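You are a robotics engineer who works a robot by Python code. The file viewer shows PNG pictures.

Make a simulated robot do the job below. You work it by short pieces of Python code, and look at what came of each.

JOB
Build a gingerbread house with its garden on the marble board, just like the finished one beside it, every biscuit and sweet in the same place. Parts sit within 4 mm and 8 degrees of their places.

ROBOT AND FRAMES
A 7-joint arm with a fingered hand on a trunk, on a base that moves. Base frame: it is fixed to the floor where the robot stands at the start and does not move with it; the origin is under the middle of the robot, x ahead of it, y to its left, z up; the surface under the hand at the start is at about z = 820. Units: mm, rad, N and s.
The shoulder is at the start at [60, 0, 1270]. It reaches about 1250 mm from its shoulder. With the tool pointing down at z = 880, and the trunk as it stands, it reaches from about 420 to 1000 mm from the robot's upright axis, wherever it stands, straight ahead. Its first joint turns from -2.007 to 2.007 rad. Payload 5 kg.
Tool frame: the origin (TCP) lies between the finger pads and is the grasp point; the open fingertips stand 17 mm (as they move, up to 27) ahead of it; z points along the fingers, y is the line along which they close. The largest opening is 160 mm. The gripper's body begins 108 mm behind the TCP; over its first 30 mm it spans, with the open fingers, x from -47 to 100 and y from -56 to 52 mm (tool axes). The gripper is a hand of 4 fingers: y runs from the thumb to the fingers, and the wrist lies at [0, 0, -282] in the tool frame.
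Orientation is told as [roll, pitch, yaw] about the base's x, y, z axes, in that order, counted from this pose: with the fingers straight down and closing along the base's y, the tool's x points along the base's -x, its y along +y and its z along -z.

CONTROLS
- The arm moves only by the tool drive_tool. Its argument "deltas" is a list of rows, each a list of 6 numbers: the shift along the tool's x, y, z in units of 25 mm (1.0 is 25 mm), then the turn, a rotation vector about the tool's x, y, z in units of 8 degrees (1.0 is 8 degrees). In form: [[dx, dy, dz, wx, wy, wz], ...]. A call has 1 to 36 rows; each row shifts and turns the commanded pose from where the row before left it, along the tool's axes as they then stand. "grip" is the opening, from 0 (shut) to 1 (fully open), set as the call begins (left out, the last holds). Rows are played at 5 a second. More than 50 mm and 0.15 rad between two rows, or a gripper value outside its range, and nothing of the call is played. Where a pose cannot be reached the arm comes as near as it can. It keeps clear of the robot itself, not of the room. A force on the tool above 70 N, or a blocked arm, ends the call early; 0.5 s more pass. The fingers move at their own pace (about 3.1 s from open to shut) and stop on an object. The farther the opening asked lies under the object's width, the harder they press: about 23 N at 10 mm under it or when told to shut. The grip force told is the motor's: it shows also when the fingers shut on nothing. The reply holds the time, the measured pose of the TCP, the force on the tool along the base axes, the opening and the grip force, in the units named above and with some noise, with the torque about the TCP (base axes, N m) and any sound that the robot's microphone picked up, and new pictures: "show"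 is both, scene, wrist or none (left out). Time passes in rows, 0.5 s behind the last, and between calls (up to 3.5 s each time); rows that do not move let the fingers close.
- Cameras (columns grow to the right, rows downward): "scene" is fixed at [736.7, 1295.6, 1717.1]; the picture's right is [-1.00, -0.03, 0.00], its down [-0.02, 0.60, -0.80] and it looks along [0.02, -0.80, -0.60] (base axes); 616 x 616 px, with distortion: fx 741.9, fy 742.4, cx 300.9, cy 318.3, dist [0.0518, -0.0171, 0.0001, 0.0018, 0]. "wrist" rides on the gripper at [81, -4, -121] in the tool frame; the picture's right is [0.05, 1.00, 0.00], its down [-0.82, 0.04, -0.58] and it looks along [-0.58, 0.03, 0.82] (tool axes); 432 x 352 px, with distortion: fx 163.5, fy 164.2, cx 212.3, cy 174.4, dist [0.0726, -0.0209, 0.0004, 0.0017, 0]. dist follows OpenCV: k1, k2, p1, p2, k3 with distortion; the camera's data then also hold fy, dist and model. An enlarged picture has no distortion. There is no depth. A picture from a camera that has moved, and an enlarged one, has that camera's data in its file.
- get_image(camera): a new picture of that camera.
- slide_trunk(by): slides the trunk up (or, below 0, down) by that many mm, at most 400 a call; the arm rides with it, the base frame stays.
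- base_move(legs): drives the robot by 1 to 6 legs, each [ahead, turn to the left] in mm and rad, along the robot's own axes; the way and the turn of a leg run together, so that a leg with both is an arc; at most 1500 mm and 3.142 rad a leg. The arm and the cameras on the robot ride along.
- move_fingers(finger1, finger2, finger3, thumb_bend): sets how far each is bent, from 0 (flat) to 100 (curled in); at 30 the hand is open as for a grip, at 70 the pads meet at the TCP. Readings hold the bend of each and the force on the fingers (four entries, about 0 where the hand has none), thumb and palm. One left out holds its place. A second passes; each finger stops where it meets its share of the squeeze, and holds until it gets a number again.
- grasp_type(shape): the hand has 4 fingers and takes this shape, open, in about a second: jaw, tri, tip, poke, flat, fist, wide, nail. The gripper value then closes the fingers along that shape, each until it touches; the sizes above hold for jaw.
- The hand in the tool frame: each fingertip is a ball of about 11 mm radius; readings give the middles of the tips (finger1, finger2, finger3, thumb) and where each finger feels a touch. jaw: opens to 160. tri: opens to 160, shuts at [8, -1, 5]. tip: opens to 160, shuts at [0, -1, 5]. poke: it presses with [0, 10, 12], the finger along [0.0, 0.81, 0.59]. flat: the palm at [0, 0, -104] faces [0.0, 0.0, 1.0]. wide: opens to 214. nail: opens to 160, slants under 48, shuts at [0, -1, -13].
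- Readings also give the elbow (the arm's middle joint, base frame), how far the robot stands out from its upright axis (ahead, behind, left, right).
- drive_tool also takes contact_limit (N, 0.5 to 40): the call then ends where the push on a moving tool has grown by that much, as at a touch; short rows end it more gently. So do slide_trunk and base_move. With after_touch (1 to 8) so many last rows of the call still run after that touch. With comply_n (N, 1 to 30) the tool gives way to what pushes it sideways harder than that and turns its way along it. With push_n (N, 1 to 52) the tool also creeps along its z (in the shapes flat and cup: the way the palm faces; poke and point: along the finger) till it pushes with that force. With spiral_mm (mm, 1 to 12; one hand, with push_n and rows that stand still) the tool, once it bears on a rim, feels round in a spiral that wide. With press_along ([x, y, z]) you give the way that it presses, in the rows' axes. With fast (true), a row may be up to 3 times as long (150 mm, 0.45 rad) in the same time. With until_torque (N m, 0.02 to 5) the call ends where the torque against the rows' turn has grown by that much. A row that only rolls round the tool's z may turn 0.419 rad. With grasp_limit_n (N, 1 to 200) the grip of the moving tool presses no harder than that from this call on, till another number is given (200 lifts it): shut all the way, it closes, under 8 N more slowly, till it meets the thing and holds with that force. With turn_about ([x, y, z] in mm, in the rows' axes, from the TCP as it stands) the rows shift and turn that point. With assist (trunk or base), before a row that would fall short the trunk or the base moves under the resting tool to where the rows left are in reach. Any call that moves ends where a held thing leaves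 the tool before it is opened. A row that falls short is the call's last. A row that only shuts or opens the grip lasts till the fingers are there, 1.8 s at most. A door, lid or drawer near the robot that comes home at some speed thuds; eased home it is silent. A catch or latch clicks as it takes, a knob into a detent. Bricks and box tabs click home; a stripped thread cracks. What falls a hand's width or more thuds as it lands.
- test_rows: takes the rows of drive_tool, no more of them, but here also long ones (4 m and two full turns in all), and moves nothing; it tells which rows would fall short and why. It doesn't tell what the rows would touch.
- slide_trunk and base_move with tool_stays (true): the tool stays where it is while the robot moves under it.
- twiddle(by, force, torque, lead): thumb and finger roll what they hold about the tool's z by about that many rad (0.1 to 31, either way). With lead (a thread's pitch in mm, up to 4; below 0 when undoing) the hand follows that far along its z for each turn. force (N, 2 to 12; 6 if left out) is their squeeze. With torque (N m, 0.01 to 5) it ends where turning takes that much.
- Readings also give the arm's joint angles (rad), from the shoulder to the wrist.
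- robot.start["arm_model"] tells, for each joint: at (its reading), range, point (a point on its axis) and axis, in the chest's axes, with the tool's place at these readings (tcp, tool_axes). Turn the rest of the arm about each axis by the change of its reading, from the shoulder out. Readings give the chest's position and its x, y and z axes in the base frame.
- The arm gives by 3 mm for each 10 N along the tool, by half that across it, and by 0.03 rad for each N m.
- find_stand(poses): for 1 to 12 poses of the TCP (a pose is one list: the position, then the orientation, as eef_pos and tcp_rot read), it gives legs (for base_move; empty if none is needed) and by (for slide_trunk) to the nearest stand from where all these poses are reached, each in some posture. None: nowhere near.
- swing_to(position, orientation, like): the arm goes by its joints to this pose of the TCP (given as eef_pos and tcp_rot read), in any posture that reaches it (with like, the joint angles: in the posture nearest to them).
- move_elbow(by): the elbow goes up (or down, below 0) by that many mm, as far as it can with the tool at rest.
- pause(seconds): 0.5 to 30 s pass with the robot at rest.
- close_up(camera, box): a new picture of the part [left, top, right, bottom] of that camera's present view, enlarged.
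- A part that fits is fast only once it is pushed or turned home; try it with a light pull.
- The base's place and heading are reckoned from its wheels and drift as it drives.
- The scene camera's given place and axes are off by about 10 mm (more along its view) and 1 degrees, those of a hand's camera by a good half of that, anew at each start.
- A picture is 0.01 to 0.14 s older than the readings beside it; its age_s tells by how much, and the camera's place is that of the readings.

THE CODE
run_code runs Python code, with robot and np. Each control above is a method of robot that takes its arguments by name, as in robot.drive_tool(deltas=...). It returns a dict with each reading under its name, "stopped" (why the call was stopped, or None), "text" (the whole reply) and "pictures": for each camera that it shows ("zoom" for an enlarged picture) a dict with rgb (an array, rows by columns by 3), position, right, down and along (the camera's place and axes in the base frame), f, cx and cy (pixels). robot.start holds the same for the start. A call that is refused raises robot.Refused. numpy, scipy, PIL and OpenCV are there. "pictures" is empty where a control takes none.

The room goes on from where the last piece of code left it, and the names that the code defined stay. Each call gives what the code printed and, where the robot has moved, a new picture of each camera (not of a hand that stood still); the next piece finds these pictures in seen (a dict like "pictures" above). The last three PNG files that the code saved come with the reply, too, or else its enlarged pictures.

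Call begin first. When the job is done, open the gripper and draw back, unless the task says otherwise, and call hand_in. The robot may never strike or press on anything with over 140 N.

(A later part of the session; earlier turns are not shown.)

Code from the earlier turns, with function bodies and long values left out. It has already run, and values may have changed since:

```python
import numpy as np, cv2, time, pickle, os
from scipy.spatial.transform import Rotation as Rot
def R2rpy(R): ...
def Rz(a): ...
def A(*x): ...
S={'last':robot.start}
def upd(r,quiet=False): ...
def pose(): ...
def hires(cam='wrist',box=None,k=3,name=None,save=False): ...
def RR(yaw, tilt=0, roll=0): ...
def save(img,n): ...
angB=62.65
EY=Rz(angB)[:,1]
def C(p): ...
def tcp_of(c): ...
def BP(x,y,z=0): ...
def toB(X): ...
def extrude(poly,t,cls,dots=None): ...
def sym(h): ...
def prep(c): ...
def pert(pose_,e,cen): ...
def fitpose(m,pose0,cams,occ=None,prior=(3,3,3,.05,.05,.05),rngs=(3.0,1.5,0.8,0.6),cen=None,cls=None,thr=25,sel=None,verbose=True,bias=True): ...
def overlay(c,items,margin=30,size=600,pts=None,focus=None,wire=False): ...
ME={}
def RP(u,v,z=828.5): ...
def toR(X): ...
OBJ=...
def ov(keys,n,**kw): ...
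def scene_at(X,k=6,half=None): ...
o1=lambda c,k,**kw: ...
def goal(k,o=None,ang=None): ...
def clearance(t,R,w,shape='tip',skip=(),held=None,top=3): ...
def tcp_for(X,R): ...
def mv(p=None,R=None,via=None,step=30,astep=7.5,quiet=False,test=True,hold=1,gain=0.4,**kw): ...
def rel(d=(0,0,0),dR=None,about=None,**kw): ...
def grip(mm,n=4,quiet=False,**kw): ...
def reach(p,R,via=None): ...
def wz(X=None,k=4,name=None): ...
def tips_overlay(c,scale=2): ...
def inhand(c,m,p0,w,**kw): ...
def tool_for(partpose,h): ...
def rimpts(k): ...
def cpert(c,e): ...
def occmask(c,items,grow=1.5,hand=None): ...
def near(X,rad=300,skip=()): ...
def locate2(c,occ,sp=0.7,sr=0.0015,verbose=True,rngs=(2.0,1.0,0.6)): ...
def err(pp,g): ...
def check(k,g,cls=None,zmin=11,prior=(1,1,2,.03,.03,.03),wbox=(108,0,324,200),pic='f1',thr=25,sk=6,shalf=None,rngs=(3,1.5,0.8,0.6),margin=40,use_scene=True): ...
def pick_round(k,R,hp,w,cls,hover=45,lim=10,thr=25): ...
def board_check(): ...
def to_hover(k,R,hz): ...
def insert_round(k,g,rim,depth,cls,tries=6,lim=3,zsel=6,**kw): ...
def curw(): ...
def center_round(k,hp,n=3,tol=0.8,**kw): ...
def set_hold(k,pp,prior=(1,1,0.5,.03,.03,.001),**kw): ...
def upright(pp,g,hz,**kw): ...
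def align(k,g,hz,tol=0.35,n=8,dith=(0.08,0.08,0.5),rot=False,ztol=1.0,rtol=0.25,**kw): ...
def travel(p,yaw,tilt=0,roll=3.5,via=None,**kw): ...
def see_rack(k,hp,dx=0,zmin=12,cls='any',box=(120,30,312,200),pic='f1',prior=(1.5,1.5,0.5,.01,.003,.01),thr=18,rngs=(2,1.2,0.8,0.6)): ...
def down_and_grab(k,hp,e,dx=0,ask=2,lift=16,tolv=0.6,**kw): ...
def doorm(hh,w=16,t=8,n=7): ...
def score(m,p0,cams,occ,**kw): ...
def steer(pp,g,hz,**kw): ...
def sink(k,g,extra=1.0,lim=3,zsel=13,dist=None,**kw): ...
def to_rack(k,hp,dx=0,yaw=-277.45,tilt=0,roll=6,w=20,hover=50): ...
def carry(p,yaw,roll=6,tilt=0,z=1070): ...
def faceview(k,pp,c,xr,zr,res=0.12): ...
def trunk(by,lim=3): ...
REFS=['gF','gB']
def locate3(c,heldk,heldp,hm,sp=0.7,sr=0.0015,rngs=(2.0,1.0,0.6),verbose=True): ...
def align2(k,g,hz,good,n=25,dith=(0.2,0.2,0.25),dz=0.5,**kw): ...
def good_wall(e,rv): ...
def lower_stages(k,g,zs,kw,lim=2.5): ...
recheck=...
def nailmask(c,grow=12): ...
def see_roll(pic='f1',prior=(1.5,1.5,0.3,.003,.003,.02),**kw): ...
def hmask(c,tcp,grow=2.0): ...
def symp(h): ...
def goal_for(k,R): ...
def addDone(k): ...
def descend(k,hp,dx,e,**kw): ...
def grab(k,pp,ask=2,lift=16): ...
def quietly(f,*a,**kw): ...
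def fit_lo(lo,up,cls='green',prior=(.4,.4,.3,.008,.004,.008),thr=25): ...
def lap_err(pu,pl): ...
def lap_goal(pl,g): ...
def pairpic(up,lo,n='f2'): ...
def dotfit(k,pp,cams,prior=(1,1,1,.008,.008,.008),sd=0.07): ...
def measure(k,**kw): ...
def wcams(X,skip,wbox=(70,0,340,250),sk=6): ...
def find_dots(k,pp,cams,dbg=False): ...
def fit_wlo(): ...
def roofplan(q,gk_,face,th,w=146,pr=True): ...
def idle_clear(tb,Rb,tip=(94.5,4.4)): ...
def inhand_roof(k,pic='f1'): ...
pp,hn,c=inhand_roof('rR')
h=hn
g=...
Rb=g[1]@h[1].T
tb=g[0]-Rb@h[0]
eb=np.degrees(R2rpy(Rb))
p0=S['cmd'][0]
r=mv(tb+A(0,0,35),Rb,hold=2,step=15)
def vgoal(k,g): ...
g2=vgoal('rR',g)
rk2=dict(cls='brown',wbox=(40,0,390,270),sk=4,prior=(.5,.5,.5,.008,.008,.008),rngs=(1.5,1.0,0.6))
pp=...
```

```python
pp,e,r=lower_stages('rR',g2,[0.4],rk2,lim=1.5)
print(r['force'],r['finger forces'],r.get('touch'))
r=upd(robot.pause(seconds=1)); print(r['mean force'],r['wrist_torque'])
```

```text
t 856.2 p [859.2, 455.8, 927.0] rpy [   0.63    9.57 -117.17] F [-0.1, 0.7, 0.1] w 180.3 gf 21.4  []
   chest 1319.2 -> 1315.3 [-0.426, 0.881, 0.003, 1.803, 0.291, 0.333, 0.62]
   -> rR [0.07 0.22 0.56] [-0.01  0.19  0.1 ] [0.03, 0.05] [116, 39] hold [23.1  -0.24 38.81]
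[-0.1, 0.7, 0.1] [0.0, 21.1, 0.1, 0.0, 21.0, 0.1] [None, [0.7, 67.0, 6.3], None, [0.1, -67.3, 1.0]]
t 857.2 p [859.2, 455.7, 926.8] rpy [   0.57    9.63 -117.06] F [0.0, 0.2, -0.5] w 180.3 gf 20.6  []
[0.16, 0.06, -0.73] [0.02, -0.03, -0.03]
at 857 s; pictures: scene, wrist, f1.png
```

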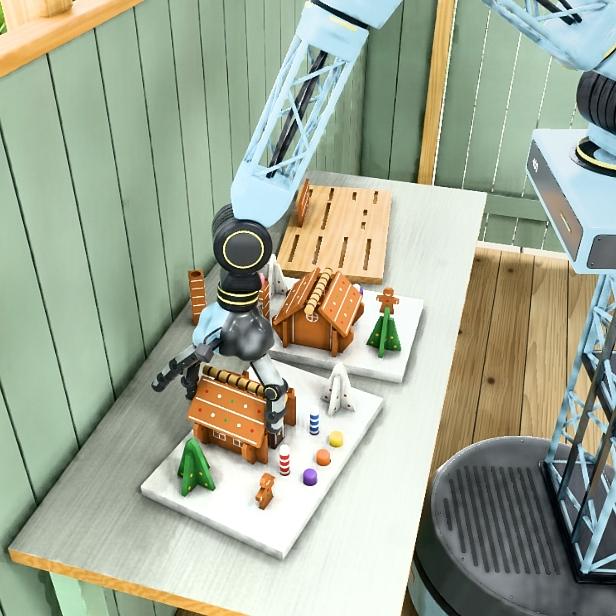

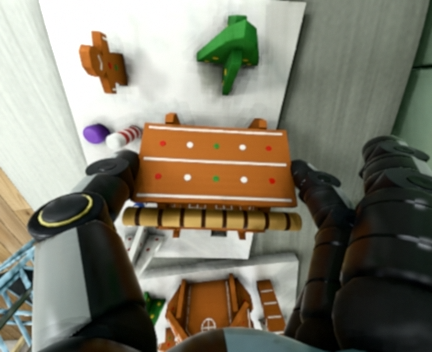

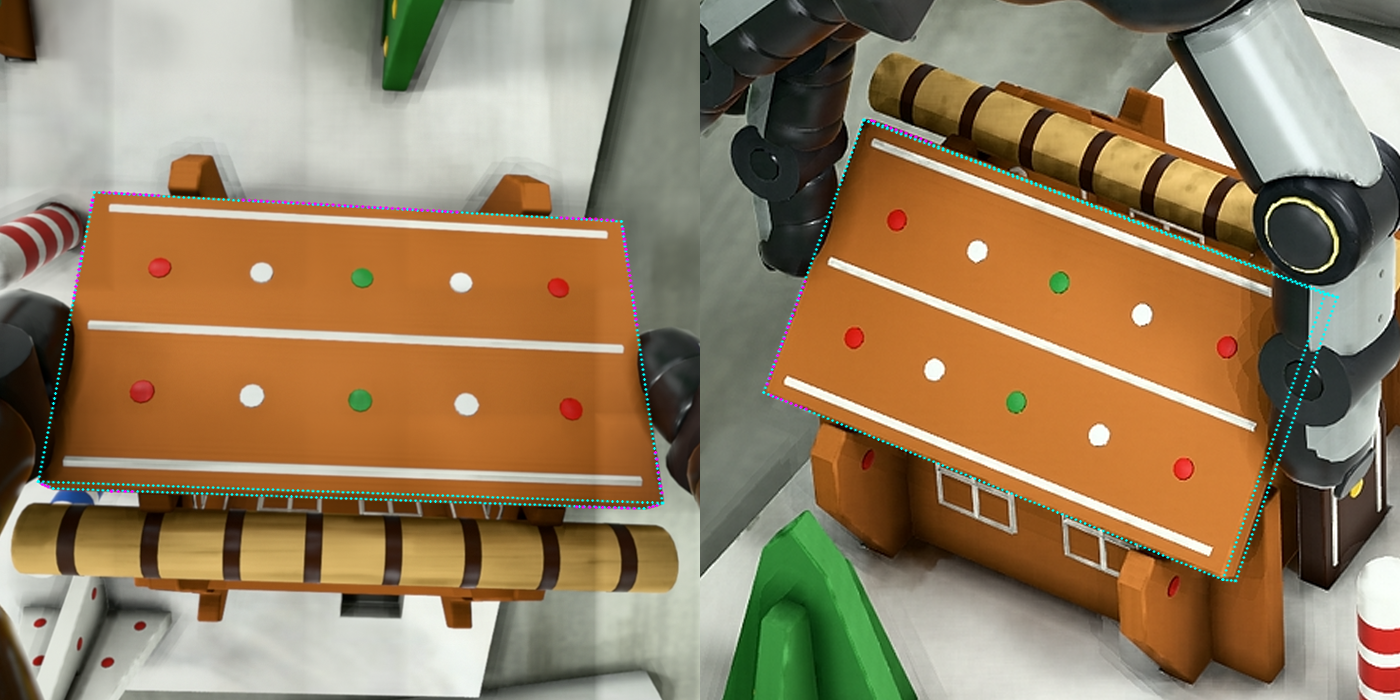

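```python
r=upd(robot.move_fingers(finger2=32,thumb_bend=32)); print(r['finger forces'],r['fingertips'],r['bend'])
pp=quietly(measure,'rR',**rk2); print(err(pp,g2))
S['hold']=None
assert max(r['finger forces'])<1
r=trunk(60,lim=3); addDone('rR')
recheck(['rR','roll','gF','gB','wR','wL'],wbox=(40,0,390,270),sk=5)
```

```text
t 858.2 p [860.1, 455.8, 928.6] rpy [   0.34    9.51 -117.11] F [-1.0, -0.7, 2.4] w 177.7 gf 3.2  []
[0.1, 3.5, 0.0, 0.0, 4.0, 0.0] [[29.6, 117.3, -9.3], [0.2, 81.6, 8.4], [-29.1, 116.9, -9.1], [-0.5, -72.1, 10.0]] [9.0, 34.0, 9.0, 34.0]
(array([0.57232558, 0.53547127, 0.53338462]), array([ 0.91334547,  0.23889386, -0.05989093]))
Traceback (most recent call last):
  File "code147", line 4, in <module>
    assert max(r['finger forces'])<1
           ^^^^^^^^^^^^^^^^^^^^^^^^^
AssertionError
at 858 s; pictures: scene, wrist, f1.png
```

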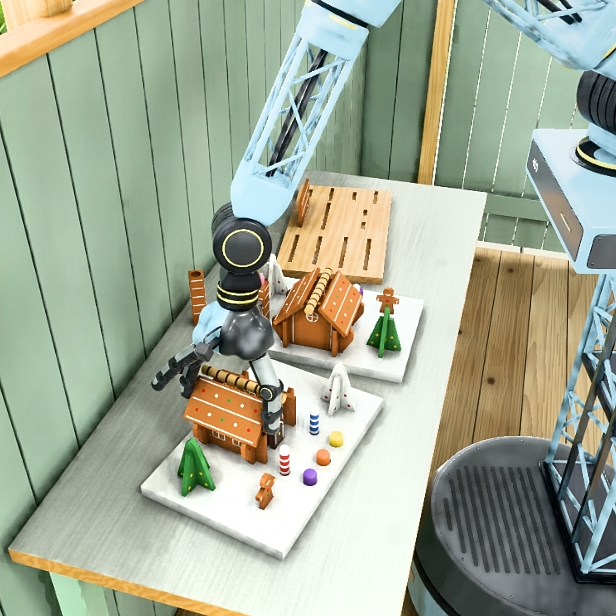

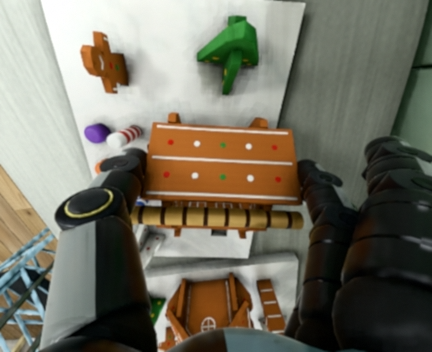

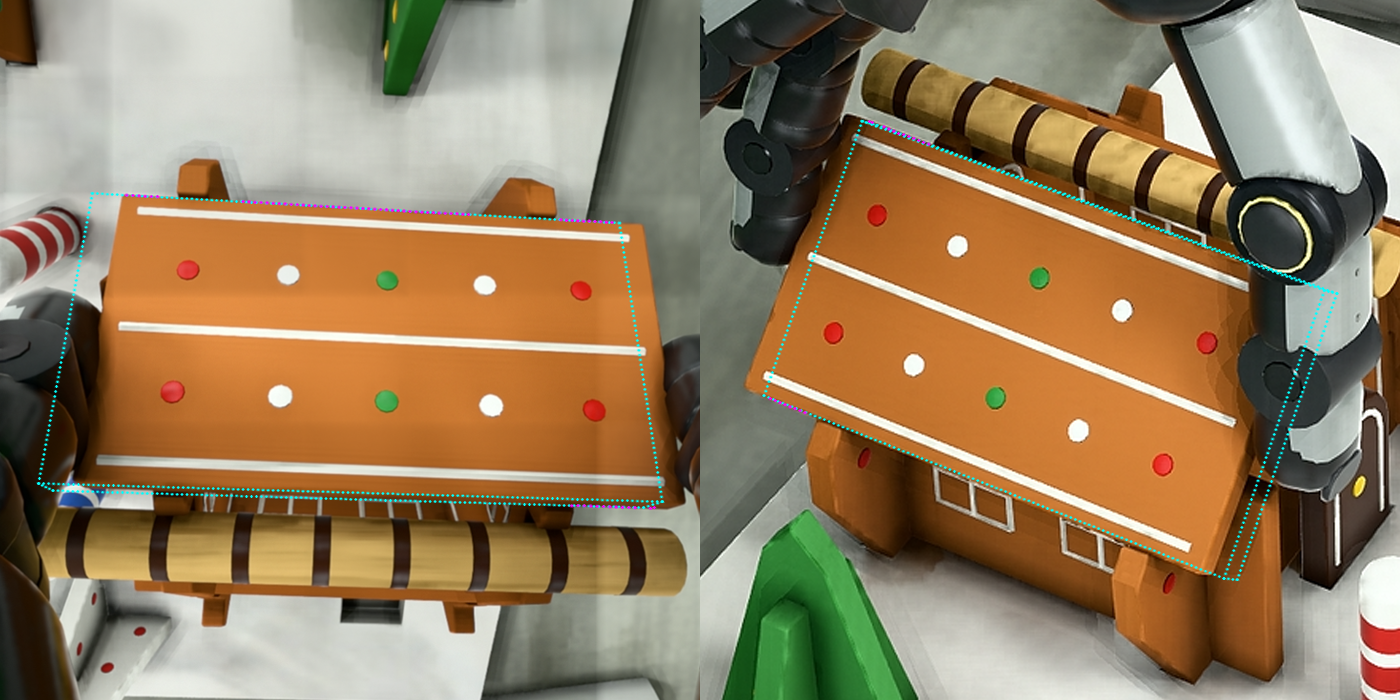

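```python
t,Rt=pose(); p0=(g2[0]-6*A(*EY[:2],0)+A(0,0,0.3),g2[1]); S['hold']=('rR',(Rt.T@(p0[0]-t),Rt.T@p0[1])); OBJ['rR'][1]=p0
old=list(REFS); REFS.clear()
rk3=dict(cls='brown',wbox=(40,0,390,270),sk=4,prior=(1,1,1,.01,.01,.01),rngs=(2.5,1.5,1.0,0.6))
pp=measure('rR',**rk3); print(err(pp,g2))
recheck(['roll','gF','gB','wR','wL'],wbox=(40,0,390,270),sk=5,pic='f2',prior=(1.5,1.5,1,.03,.03,.02),rngs=(3,2,1.2,.8,.6))
r=upd(robot.pause(seconds=1)); print(r['mean force'],r['finger forces'],r.get('touch'),r['fingertips'])
```

```text
loc3 n 99 0 mad [0.02] e [ 0.68  0.4  -0.11] [ 0.9 -0.8 -0.4] b [-0.09  0.  ]
  fit {'n': [113, 45], 'mad': [0.03, 0.05], 'bias': [0.12, 0.03], 'sd': [0.09, 0.1, 0.13, 0.27, 0.16, 0.06]}
  in hand [23.19  6.05 41.85] change [-0.18 -0.12  1.76] [-0.07 -0.13 -0.14]
(array([ 0.23528033, -5.99826985, -1.04378273]), array([-0.20291247, -0.05472486,  0.09167831]))
  loc3 n 99 0 mad [0.03] e [ 0.69  0.4  -0.11] [ 0.9 -0.8 -0.4] b [-0.09  0.  ]
roll off goal [ 0.84 -1.66 -0.15] deg [ 0.1  -0.07 -0.06] [0.03, 0.1] [47, 11]
gF off goal [-0.18  0.28  0.26] deg [1.95 0.54 0.36] [0.1, 0.07] [61, 34]
gB off goal [-0.31 -1.15  0.13] deg [0.18 0.58 0.26] [0.07, 0.1] [47, 60]
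wR off goal [ 0.75 -0.56  0.67] deg [ 0.25 -0.6  -0.03] [0.01, 0.01] [2, 12]
wL off goal [ 1.42 -0.71  1.21] deg [ 0.04  0.01 -0.24] [0.05, 0.01] [48, 49]
t 859.2 p [860.1, 455.8, 928.7] rpy [   0.46    9.51 -117.11] F [0.0, 0.1, 2.7] w 177.8 gf 3.7  []
[-0.62, -0.41, 3.11] [0.1, 3.6, 0.0, 0.0, 4.1, 0.0] [None, [-1.7, 72.2, 1.7], None, [-1.0, -61.1, 4.0]] [[29.6, 117.3, -9.3], [0.2, 81.6, 8.4], [-29.1, 116.9, -9.1], [-0.5, -72.1, 10.0]]
at 859 s; pictures: scene, wrist, f1.png, f2.png
```

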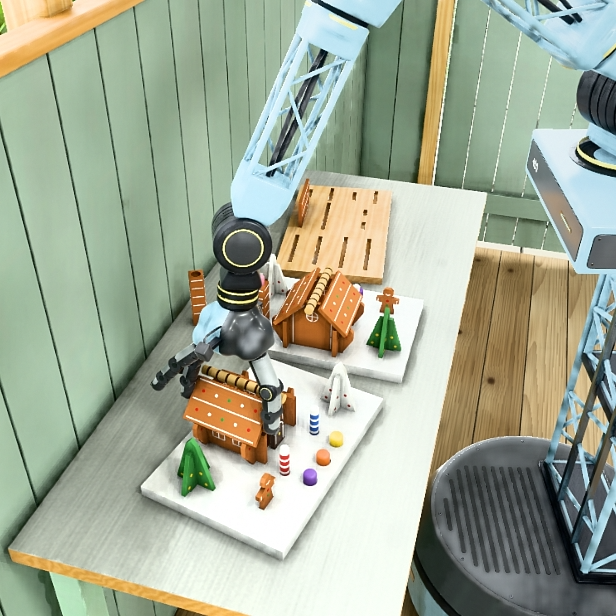

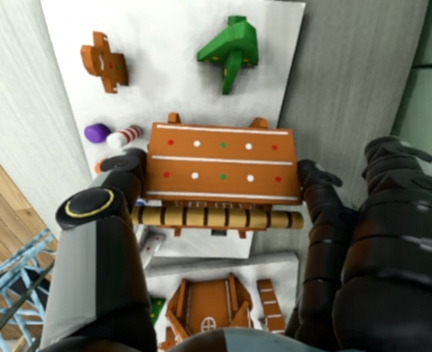

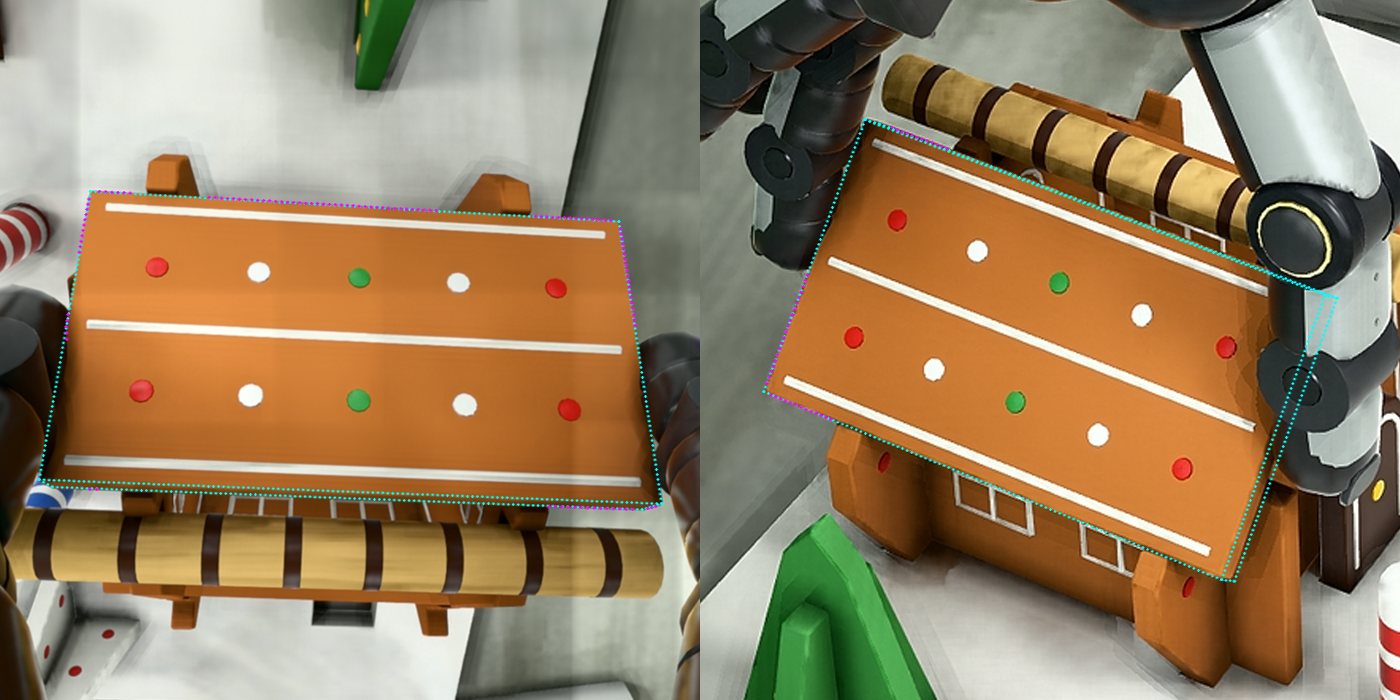

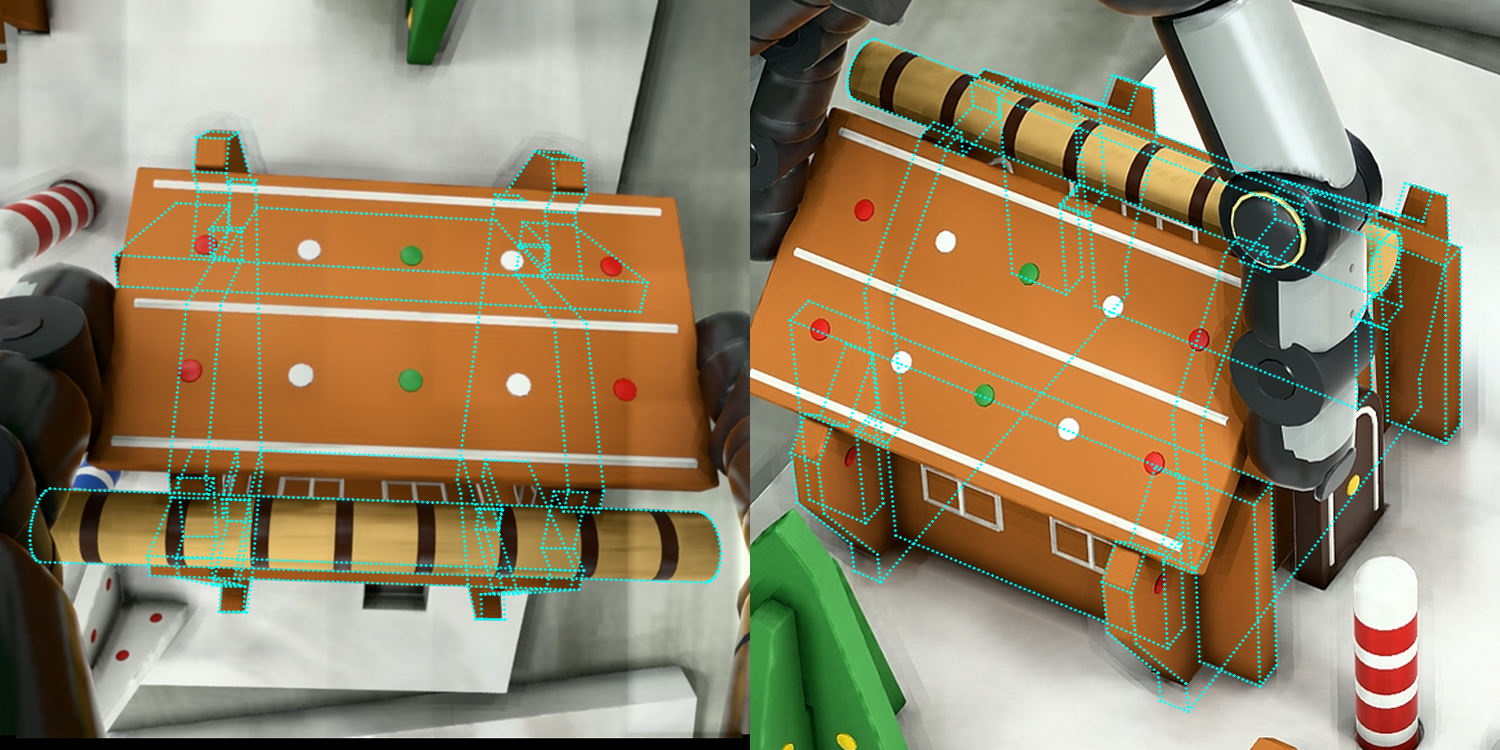

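```python
E3=A(EY[0],EY[1],0)
r=rel(1.6*E3,step=1,hold=2); print(r['finger forces'],r['mean force'])
pp=quietly(measure,'rR',**rk3); print(err(pp,g2),S['hold'][1][0].round(2))
r=trunk(3,lim=None); r=upd(robot.pause(seconds=0.6)); print(r['finger forces'],r['mean force'])
pp=quietly(measure,'rR',**rk3); print(err(pp,g2),S['hold'][1][0].round(2))
recheck(['roll','gF','gB','wL'],wbox=(40,0,390,270),sk=5,pic='f2',prior=(1,1,0.5,.02,.01,.01),rngs=(3,2,1.2,.8,.6))
```

```text
t 860.1 p [860.0, 455.6, 927.1] rpy [   0.46    9.63 -117.11] F [-0.7, 0.1, 2.7] w 177.6 gf 3.9  []
[0.0, 3.8, 0.0, 0.0, 3.9, 0.0] [0.35, -0.12, 2.88]
(array([ 0.14449492, -5.38116063, -1.06848248]), array([-0.20325284, -0.0495196 ,  0.04732494])) [23.27  6.21 42.  ]
t 860.7 p [858.7, 454.5, 930.6] rpy [   0.57    9.63 -117.17] F [-0.4, 0.1, -0.7] w 177.6 gf 3.9  []
   chest 1315.3 -> 1315.2 [-0.426, 0.874, 0.003, 1.808, 0.291, 0.335, 0.621]
t 861.3 p [858.9, 454.6, 930.5] rpy [   0.57    9.63 -117.11] F [-0.5, 0.2, 0.1] w 177.6 gf 4.1  []
[0.1, 4.0, 0.0, 0.0, 4.0, 0.0] [-0.38, 0.18, -0.84]
(array([-0.27453283, -4.71902878, -0.02258199]), array([-0.41153986,  0.0990085 ,  0.10401256])) [23.08  6.33 42.56]
  loc3 n 99 0 mad [0.03] e [0.16 0.05 0.08] [1.1 1.3 0.3] b [-0.07  0.  ]
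roll off goal [ 0.5  -0.26 -0.35] deg [ 0.37 -0.21 -0.3 ] [0.03, 0.09] [44, 11]
gF off goal [-0.39  0.4   0.2 ] deg [1.07 0.65 0.45] [0.11, 0.06] [60, 34]
gB off goal [ 0.07 -0.7  -0.19] deg [-0.3   0.05  0.24] [0.07, 0.02] [54, 57]
wL off goal [ 0.97 -0.93  0.99] deg [-0.07  0.22 -0.14] [0.04, 0.0] [46, 50]
at 861 s; pictures: scene, wrist, f1.png, f2.png
```

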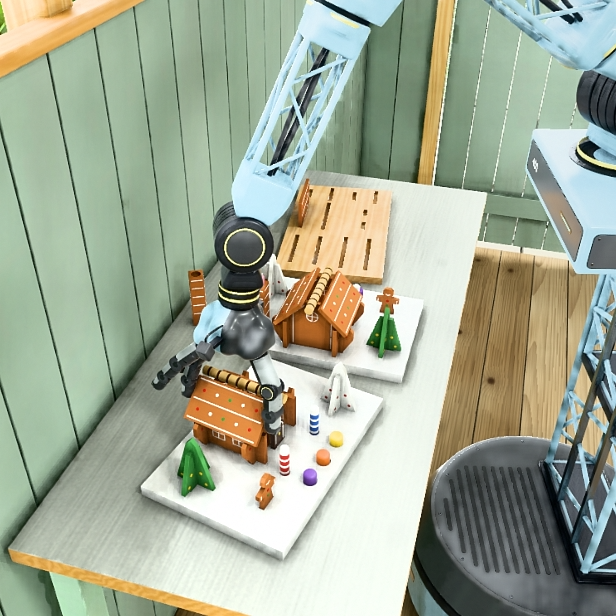

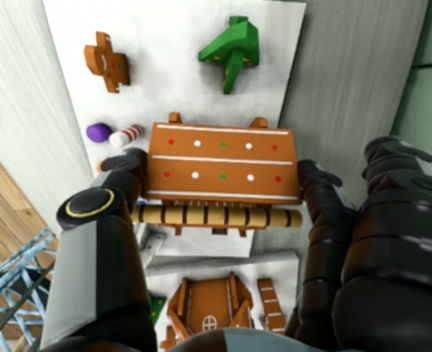

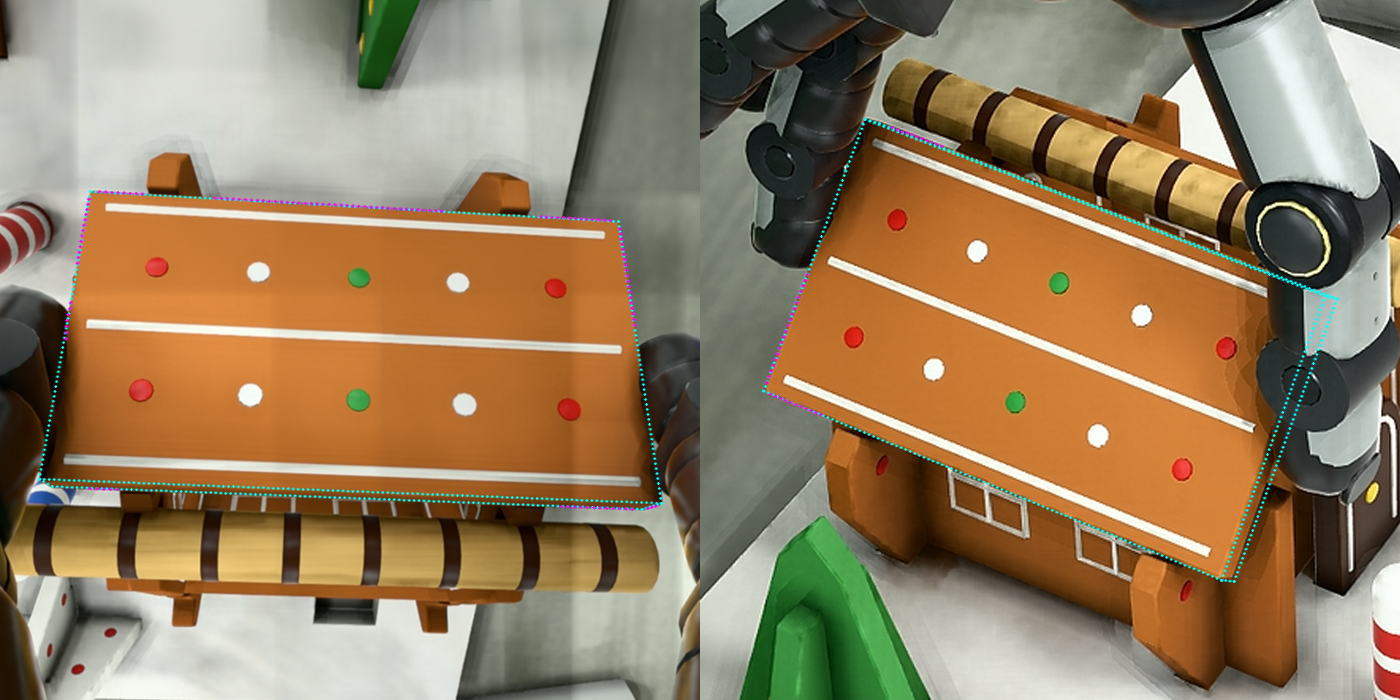

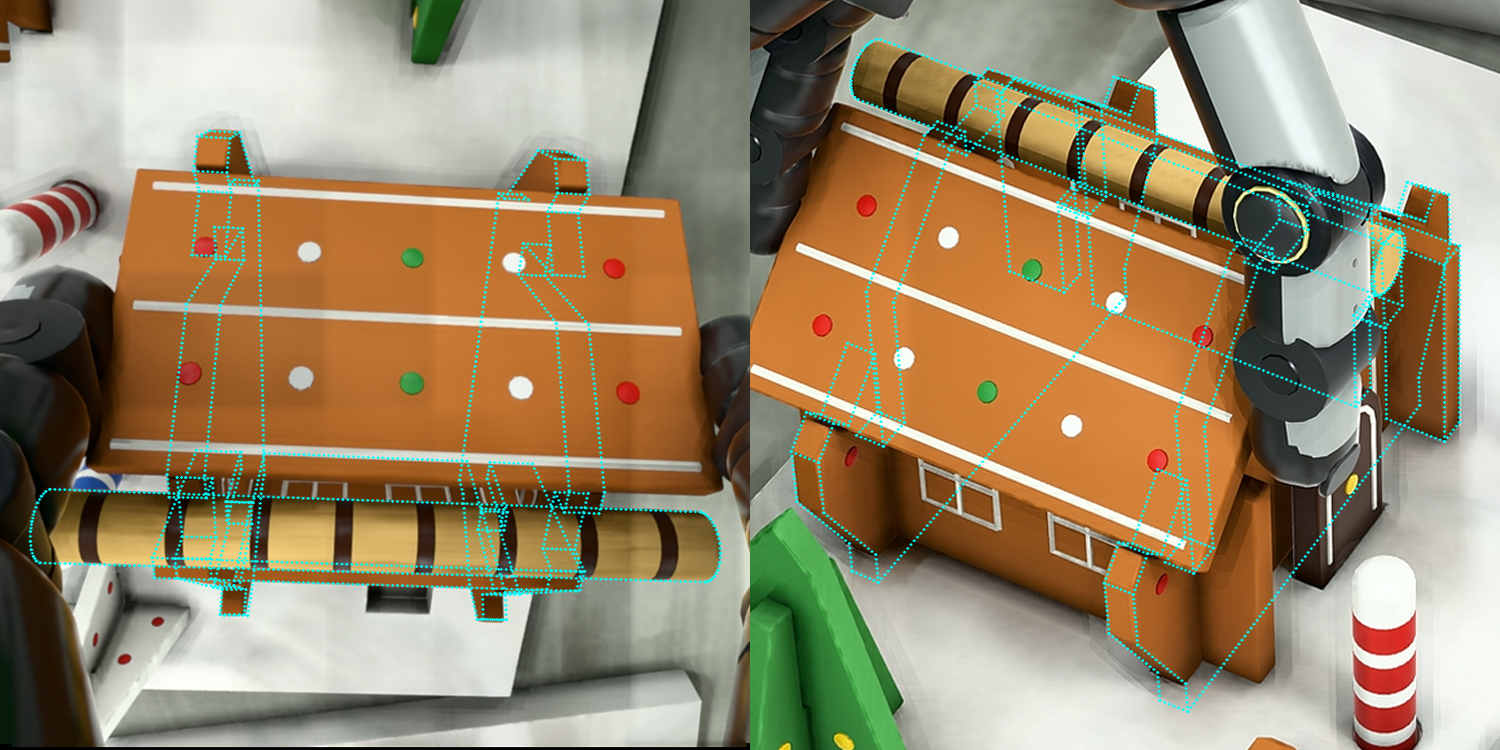

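```python
g3=(g2[0]-A(0,0,0.9),g2[1])
r=rel([0,0,2],step=1,quiet=True)
r=rel(4.7*E3,step=1.5,hold=2); print(r['finger forces'])
pp,ok=align2('rR',g3,2.5,lambda e,rv: abs(e[0])<0.6 and abs(e[1])<0.5 and e[2]>1,n=8,dith=(0.03,0.03,0.03),dz=0.2,**rk3)
pp,e,r=lower_stages('rR',g3,[0.3],rk3,lim=1.5)
r=upd(robot.pause(seconds=0.8)); print(r['finger forces'],r['mean force'])
```

```text
t 863.3 p [855.4, 456.6, 933.2] rpy [   0.57    9.57 -117.17] F [-0.2, 0.2, -0.5] w 177.6 gf 4.5  []
[0.0, 4.0, 0.0, 0.1, 4.1, 0.1]
rR err [-0.05, -0.9, 3.03] rot [-0.33, -0.04, 0.08] [0.02, 0.02] [124, 28] 
rR err [-0.51, 0.77, 2.45] rot [-0.29, -0.2, 0.07] [0.03, 0.01] [122, 27] 
rR err [0.08, 0.32, 2.77] rot [0.1, 0.09, 0.06] [0.03, 0.04] [121, 36] OK
  loc3 n 101 0 mad [0.03] e [-0.96  0.4  -0.39] [ 0.9 -0.8 -0.9] b [-0.14  0.  ]
  fit {'n': [121, 36], 'mad': [0.03, 0.04], 'bias': [0.06, -0.04], 'sd': [0.09, 0.07, 0.13, 0.23, 0.16, 0.06]}
  in hand [23.23  6.35 42.38] change [-0.04 -0.    0.06] [-0.05 -0.02 -0.01]
t 865.4 p [854.8, 458.7, 929.7] rpy [   0.17    9.28 -117.11] F [0.0, -1.0, 0.4] w 177.6 gf 4.5  []
   chest 1315.3 -> 1315.3 [-0.433, 0.874, 0.003, 1.808, 0.293, 0.342, 0.627]
   -> rR [ 0.35  0.27 -0.07] [ 0.04 -0.18  0.04] [0.03, 0.03] [123, 36] hold [23.39  6.41 42.15]
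t 866.2 p [854.7, 458.8, 929.9] rpy [   0.29    9.4  -117.11] F [0.4, -0.1, 0.2] w 177.6 gf 4.3  []
[0.0, 4.0, 0.0, 0.1, 3.9, 0.0] [-0.3, -0.07, -0.24]
at 866 s; pictures: scene, wrist, f1.png
```

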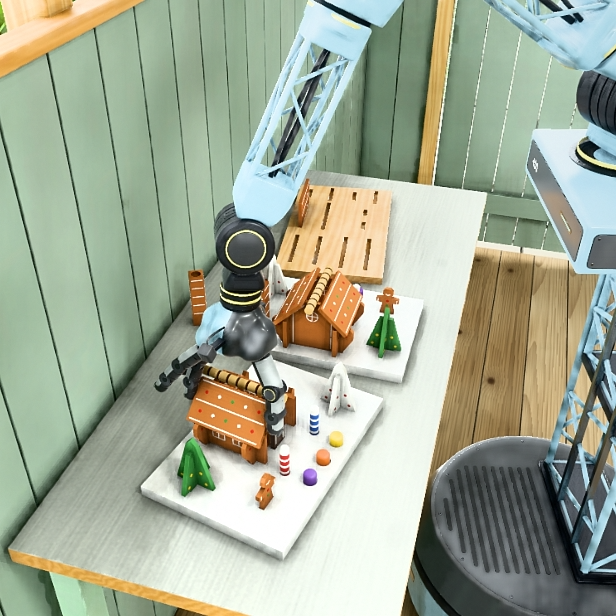

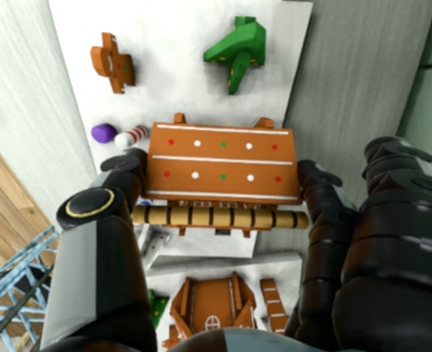

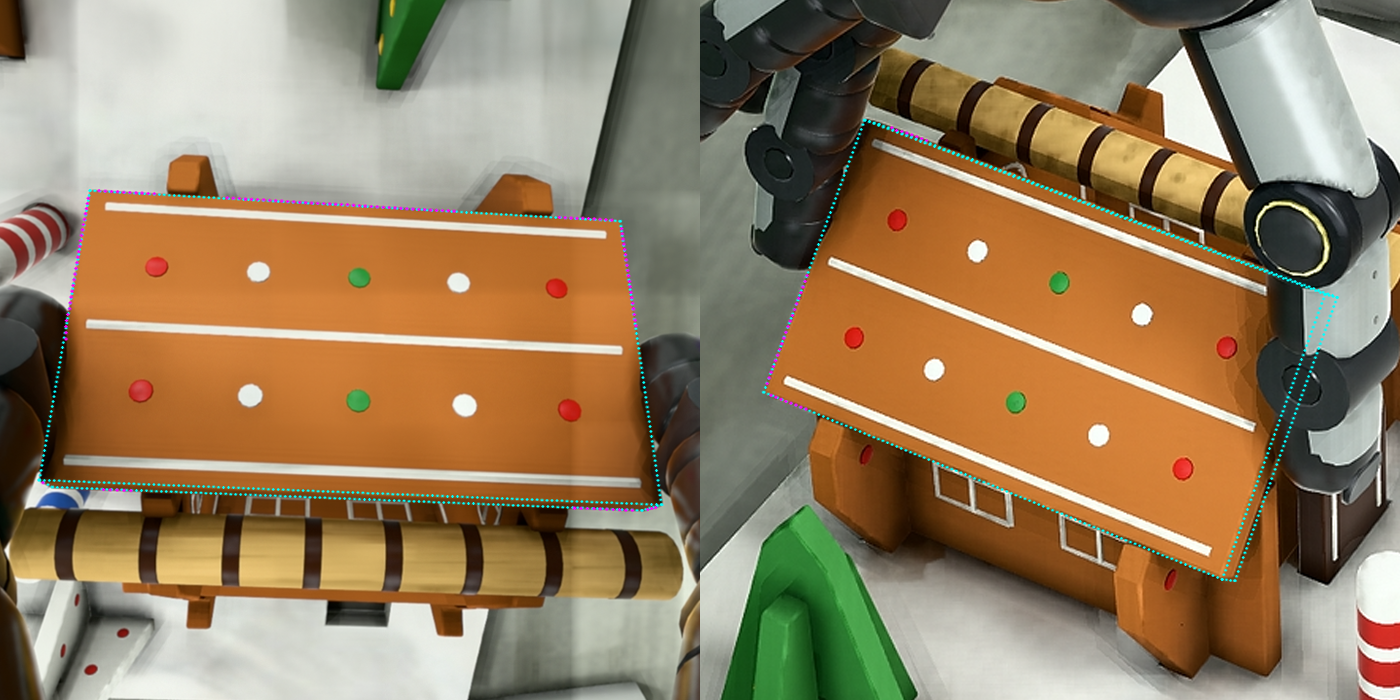

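```python
r=upd(robot.move_fingers(finger2=30,thumb_bend=25)); print(r['finger forces'],r['fingertips'],r['bend'])
pp=quietly(measure,'rR',**rk3); print(err(pp,g3))
print(toB(pose()[0]+pose()[1]@A(r['fingertips'][3])),toB(pose()[0]+pose()[1]@A(r['fingertips'][1])))
```

```text
t 867.5 p [854.7, 458.9, 929.8] rpy [   0.17    9.28 -117.23] F [-0.6, 0.5, 0.1] w 189.3 gf 0.1  []
[0.1, 0.1, 0.0, 0.0, 0.0, 0.0] [[29.6, 117.3, -9.3], [0.0, 87.9, 7.9], [-29.1, 116.9, -9.1], [0.4, -84.1, 9.4]] [9.0, 31.0, 9.0, 26.0]
(array([ 0.25284964,  1.03570827, -0.05209897]), array([ 0.0334539 , -0.56173566,  0.12991464]))
[41.26418824 90.58366693 80.73863978] [ 40.91299837 -81.41220725  82.66371927]
at 867 s; pictures: scene, wrist, f1.png
```

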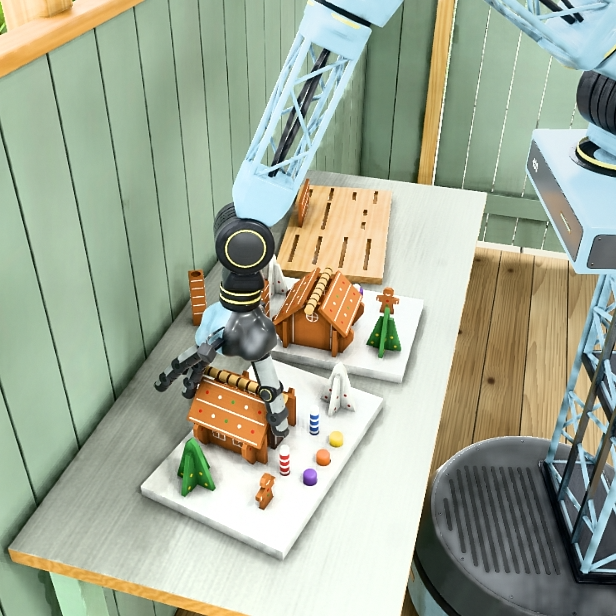

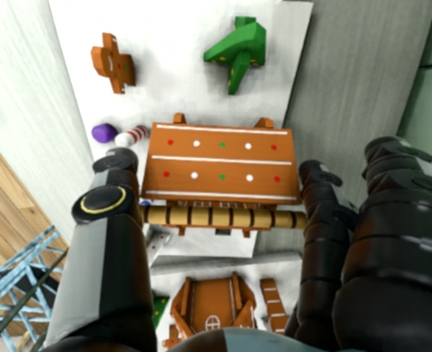

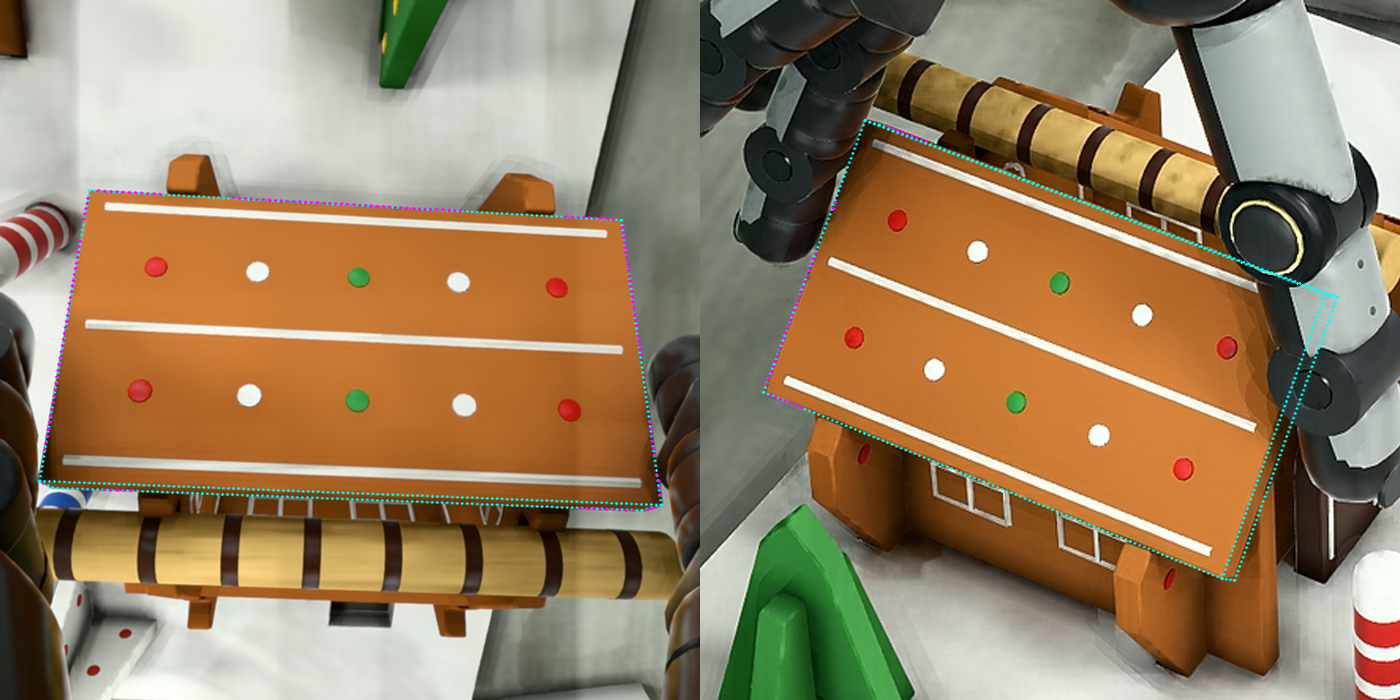

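```python
S['hold']=None
r=trunk(70,lim=3); addDone('rR')
recheck(['rR','roll','gF','gB','wR','wL'],wbox=(40,0,390,270),sk=5,prior=(1,1,0.7,.02,.01,.01))
```

```text
t 872.3 p [854.7, 456.9, 999.1] rpy [   0.29    9.4  -117.11] F [0.0, 0.3, -0.8] w 202.9 gf 0.1  []
   chest 1315.2 -> 1383.8 [-0.429, 0.873, 0.005, 1.812, 0.29, 0.34, 0.628]
  loc3 n 193 0 mad [0.03] e [0.55 0.77 0.17] [ 1.7  0.6 -1.5] b [-0.12  0.  ]
rR off goal [ 1.15  1.09 -2.03] deg [-0.06  0.02  0.09] [0.04, 0.02] [211, 65]
roll off goal [ 0.5   0.75 -0.79] deg [-0.25  0.16  0.21] [0.06, 0.04] [84, 37]
gF off goal [0.13 0.89 0.1 ] deg [ 0.91 -0.    0.2 ] [0.08, 0.02] [55, 20]
gB off goal [ 0.37 -0.68  0.11] deg [-0.62  0.07  0.21] [0.07, 0.02] [58, 58]
wR off goal [ 0.61 -0.33  0.67] deg [ 0.23 -0.61  0.02] [None, 0.0] [0, 11]
wL off goal [ 1.09 -0.67  0.32] deg [ 0.11 -0.54 -0.3 ] [0.02, 0.02] [81, 53]
at 872 s; pictures: scene, wrist, f1.png
```

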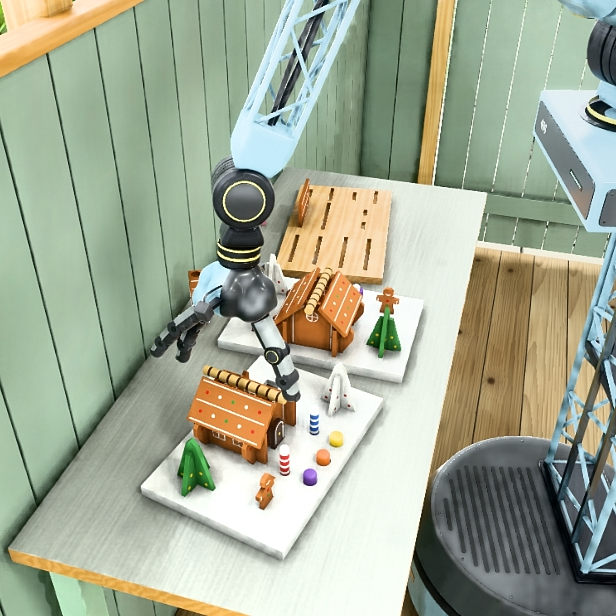

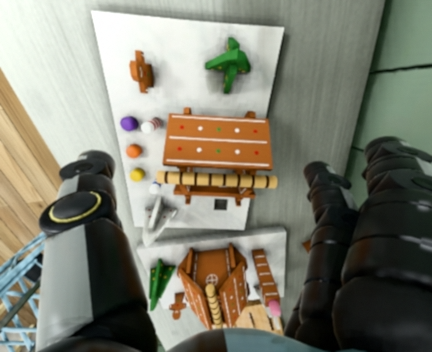

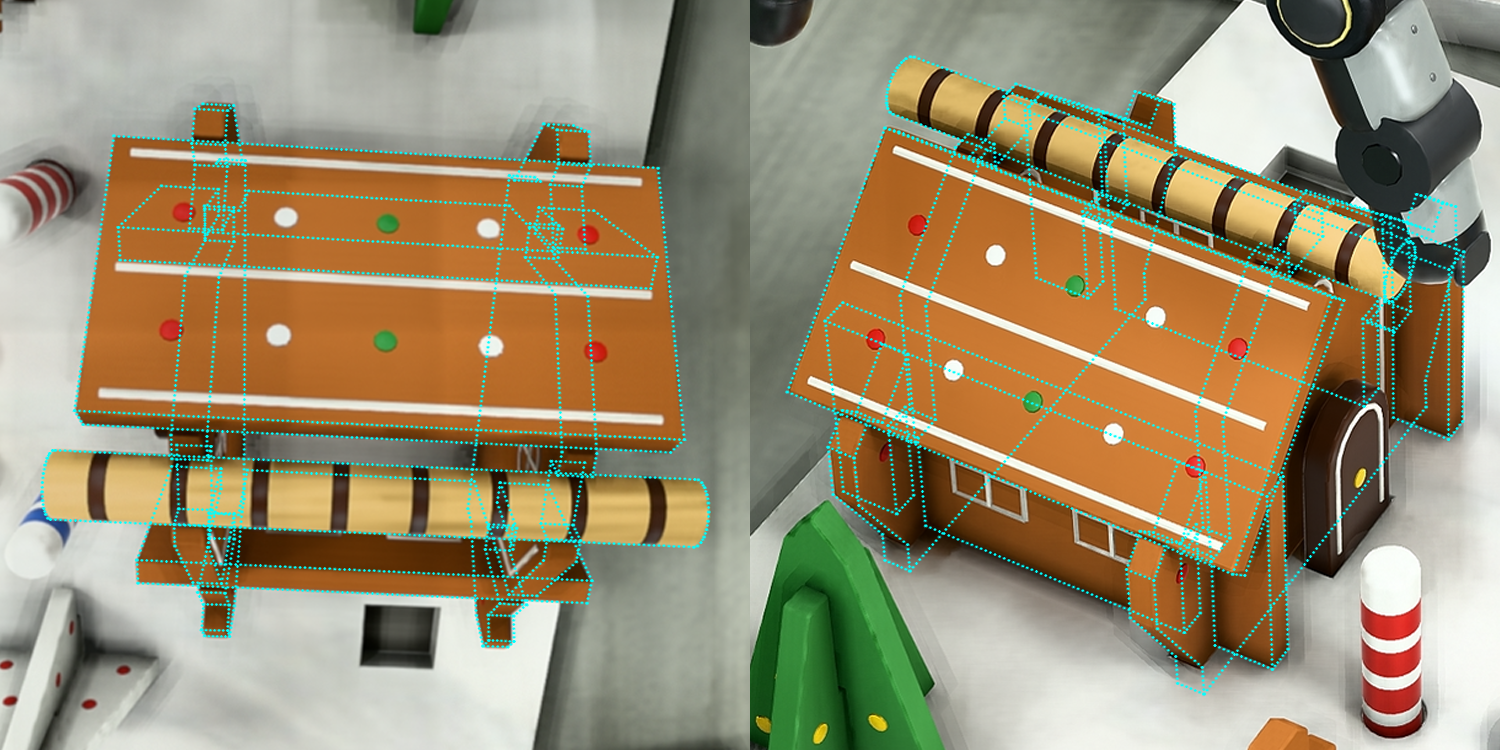

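```python
mv(S['cmd'][0]+A(-40,-60,70),quiet=True)
r=upd(robot.grasp_type(shape='tip')); r=grip(146,n=4); print(r['shape'],r['fingertips'])
for HP in(43,44,45):
  for th in(43,45,47):
    (t,Rr,yr,tr),(tb,Rb,yb,g)=roofplan('r4','rL',True,th,pr=False)
    tb=tb+Rz(angB)@A(-0.6,0,-1.6)
    tip=t+Rr@A(30,94.5,4.6)
    print(HP,th,'rack',round(tip[2]-11-837,1),'roll',idle_clear(tb,Rb)[0],clearance(tb,Rb,146,skip=['r4','roll'],top=3))
HP=45
(t,Rr,yr,tr),(tb,Rb,yb,g)=roofplan('r4','rL',True,45,pr=False)
p0=S['cmd'][0]
print(reach(tb,Rb,via=[(p0,RR(-60,0,0)),(p0,RR(0,0,0)),(tb+A(0,0,100),Rb)]))
print(reach(t,Rr,via=[(A(680,100,1090),RR(-80,0,0)),(A(650,-100,1090),RR(-40,20,0)),(t+A(0,0,130),Rr)]))
```

```text
t 874.6 p [815.1, 397.0, 1070.9] rpy [   0.17    9.4  -117.11] F [-0.2, -0.2, 1.0] w 160.0 gf 0.1  []
t 876.2 p [815.2, 397.1, 1070.9] rpy [   0.17    9.4  -117.11] F [-0.1, 0.9, 0.3] w 144.2 gf 0.0  []
tip [[29.8, 125.7, -14.4], [-0.1, 82.2, 6.1], [-29.4, 124.7, -15.1], [0.7, -86.2, 3.2]]
43 43 rack 4.2 roll 2.9 [(14.7, 'wL', 1), (19.7, 'rR', 6), (20.7, 'cB', 0)]
43 45 rack 3.4 roll 3.6 [(14.7, 'wL', 1), (20.5, 'cB', 6), (20.6, 'rR', 6)]
43 47 rack 2.6 roll 4.2 [(14.7, 'wL', 1), (19.6, 'cB', 6), (21.1, 'rR', 6)]
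44 43 rack 5.2 roll 3.0 [(15.4, 'wL', 1), (19.4, 'rR', 6), (21.5, 'cB', 0)]
44 45 rack 4.4 roll 3.7 [(15.4, 'wL', 1), (20.1, 'rR', 6), (20.9, 'cB', 6)]
44 47 rack 3.6 roll 4.3 [(15.4, 'wL', 1), (19.9, 'cB', 6), (20.6, 'rR', 6)]
45 43 rack 6.2 roll 3.1 [(16.1, 'wL', 1), (19.1, 'rR', 6), (22.1, 'cB', 6)]
45 45 rack 5.4 roll 3.8 [(16.1, 'wL', 1), (19.6, 'rR', 6), (21.2, 'cB', 6)]
45 47 rack 4.6 roll 4.4 [(16.1, 'wL', 1), (20.0, 'rR', 6), (20.3, 'cB', 6)]
every row is in reach
every row is in reach
at 876 s; pictures: scene, wrist
```

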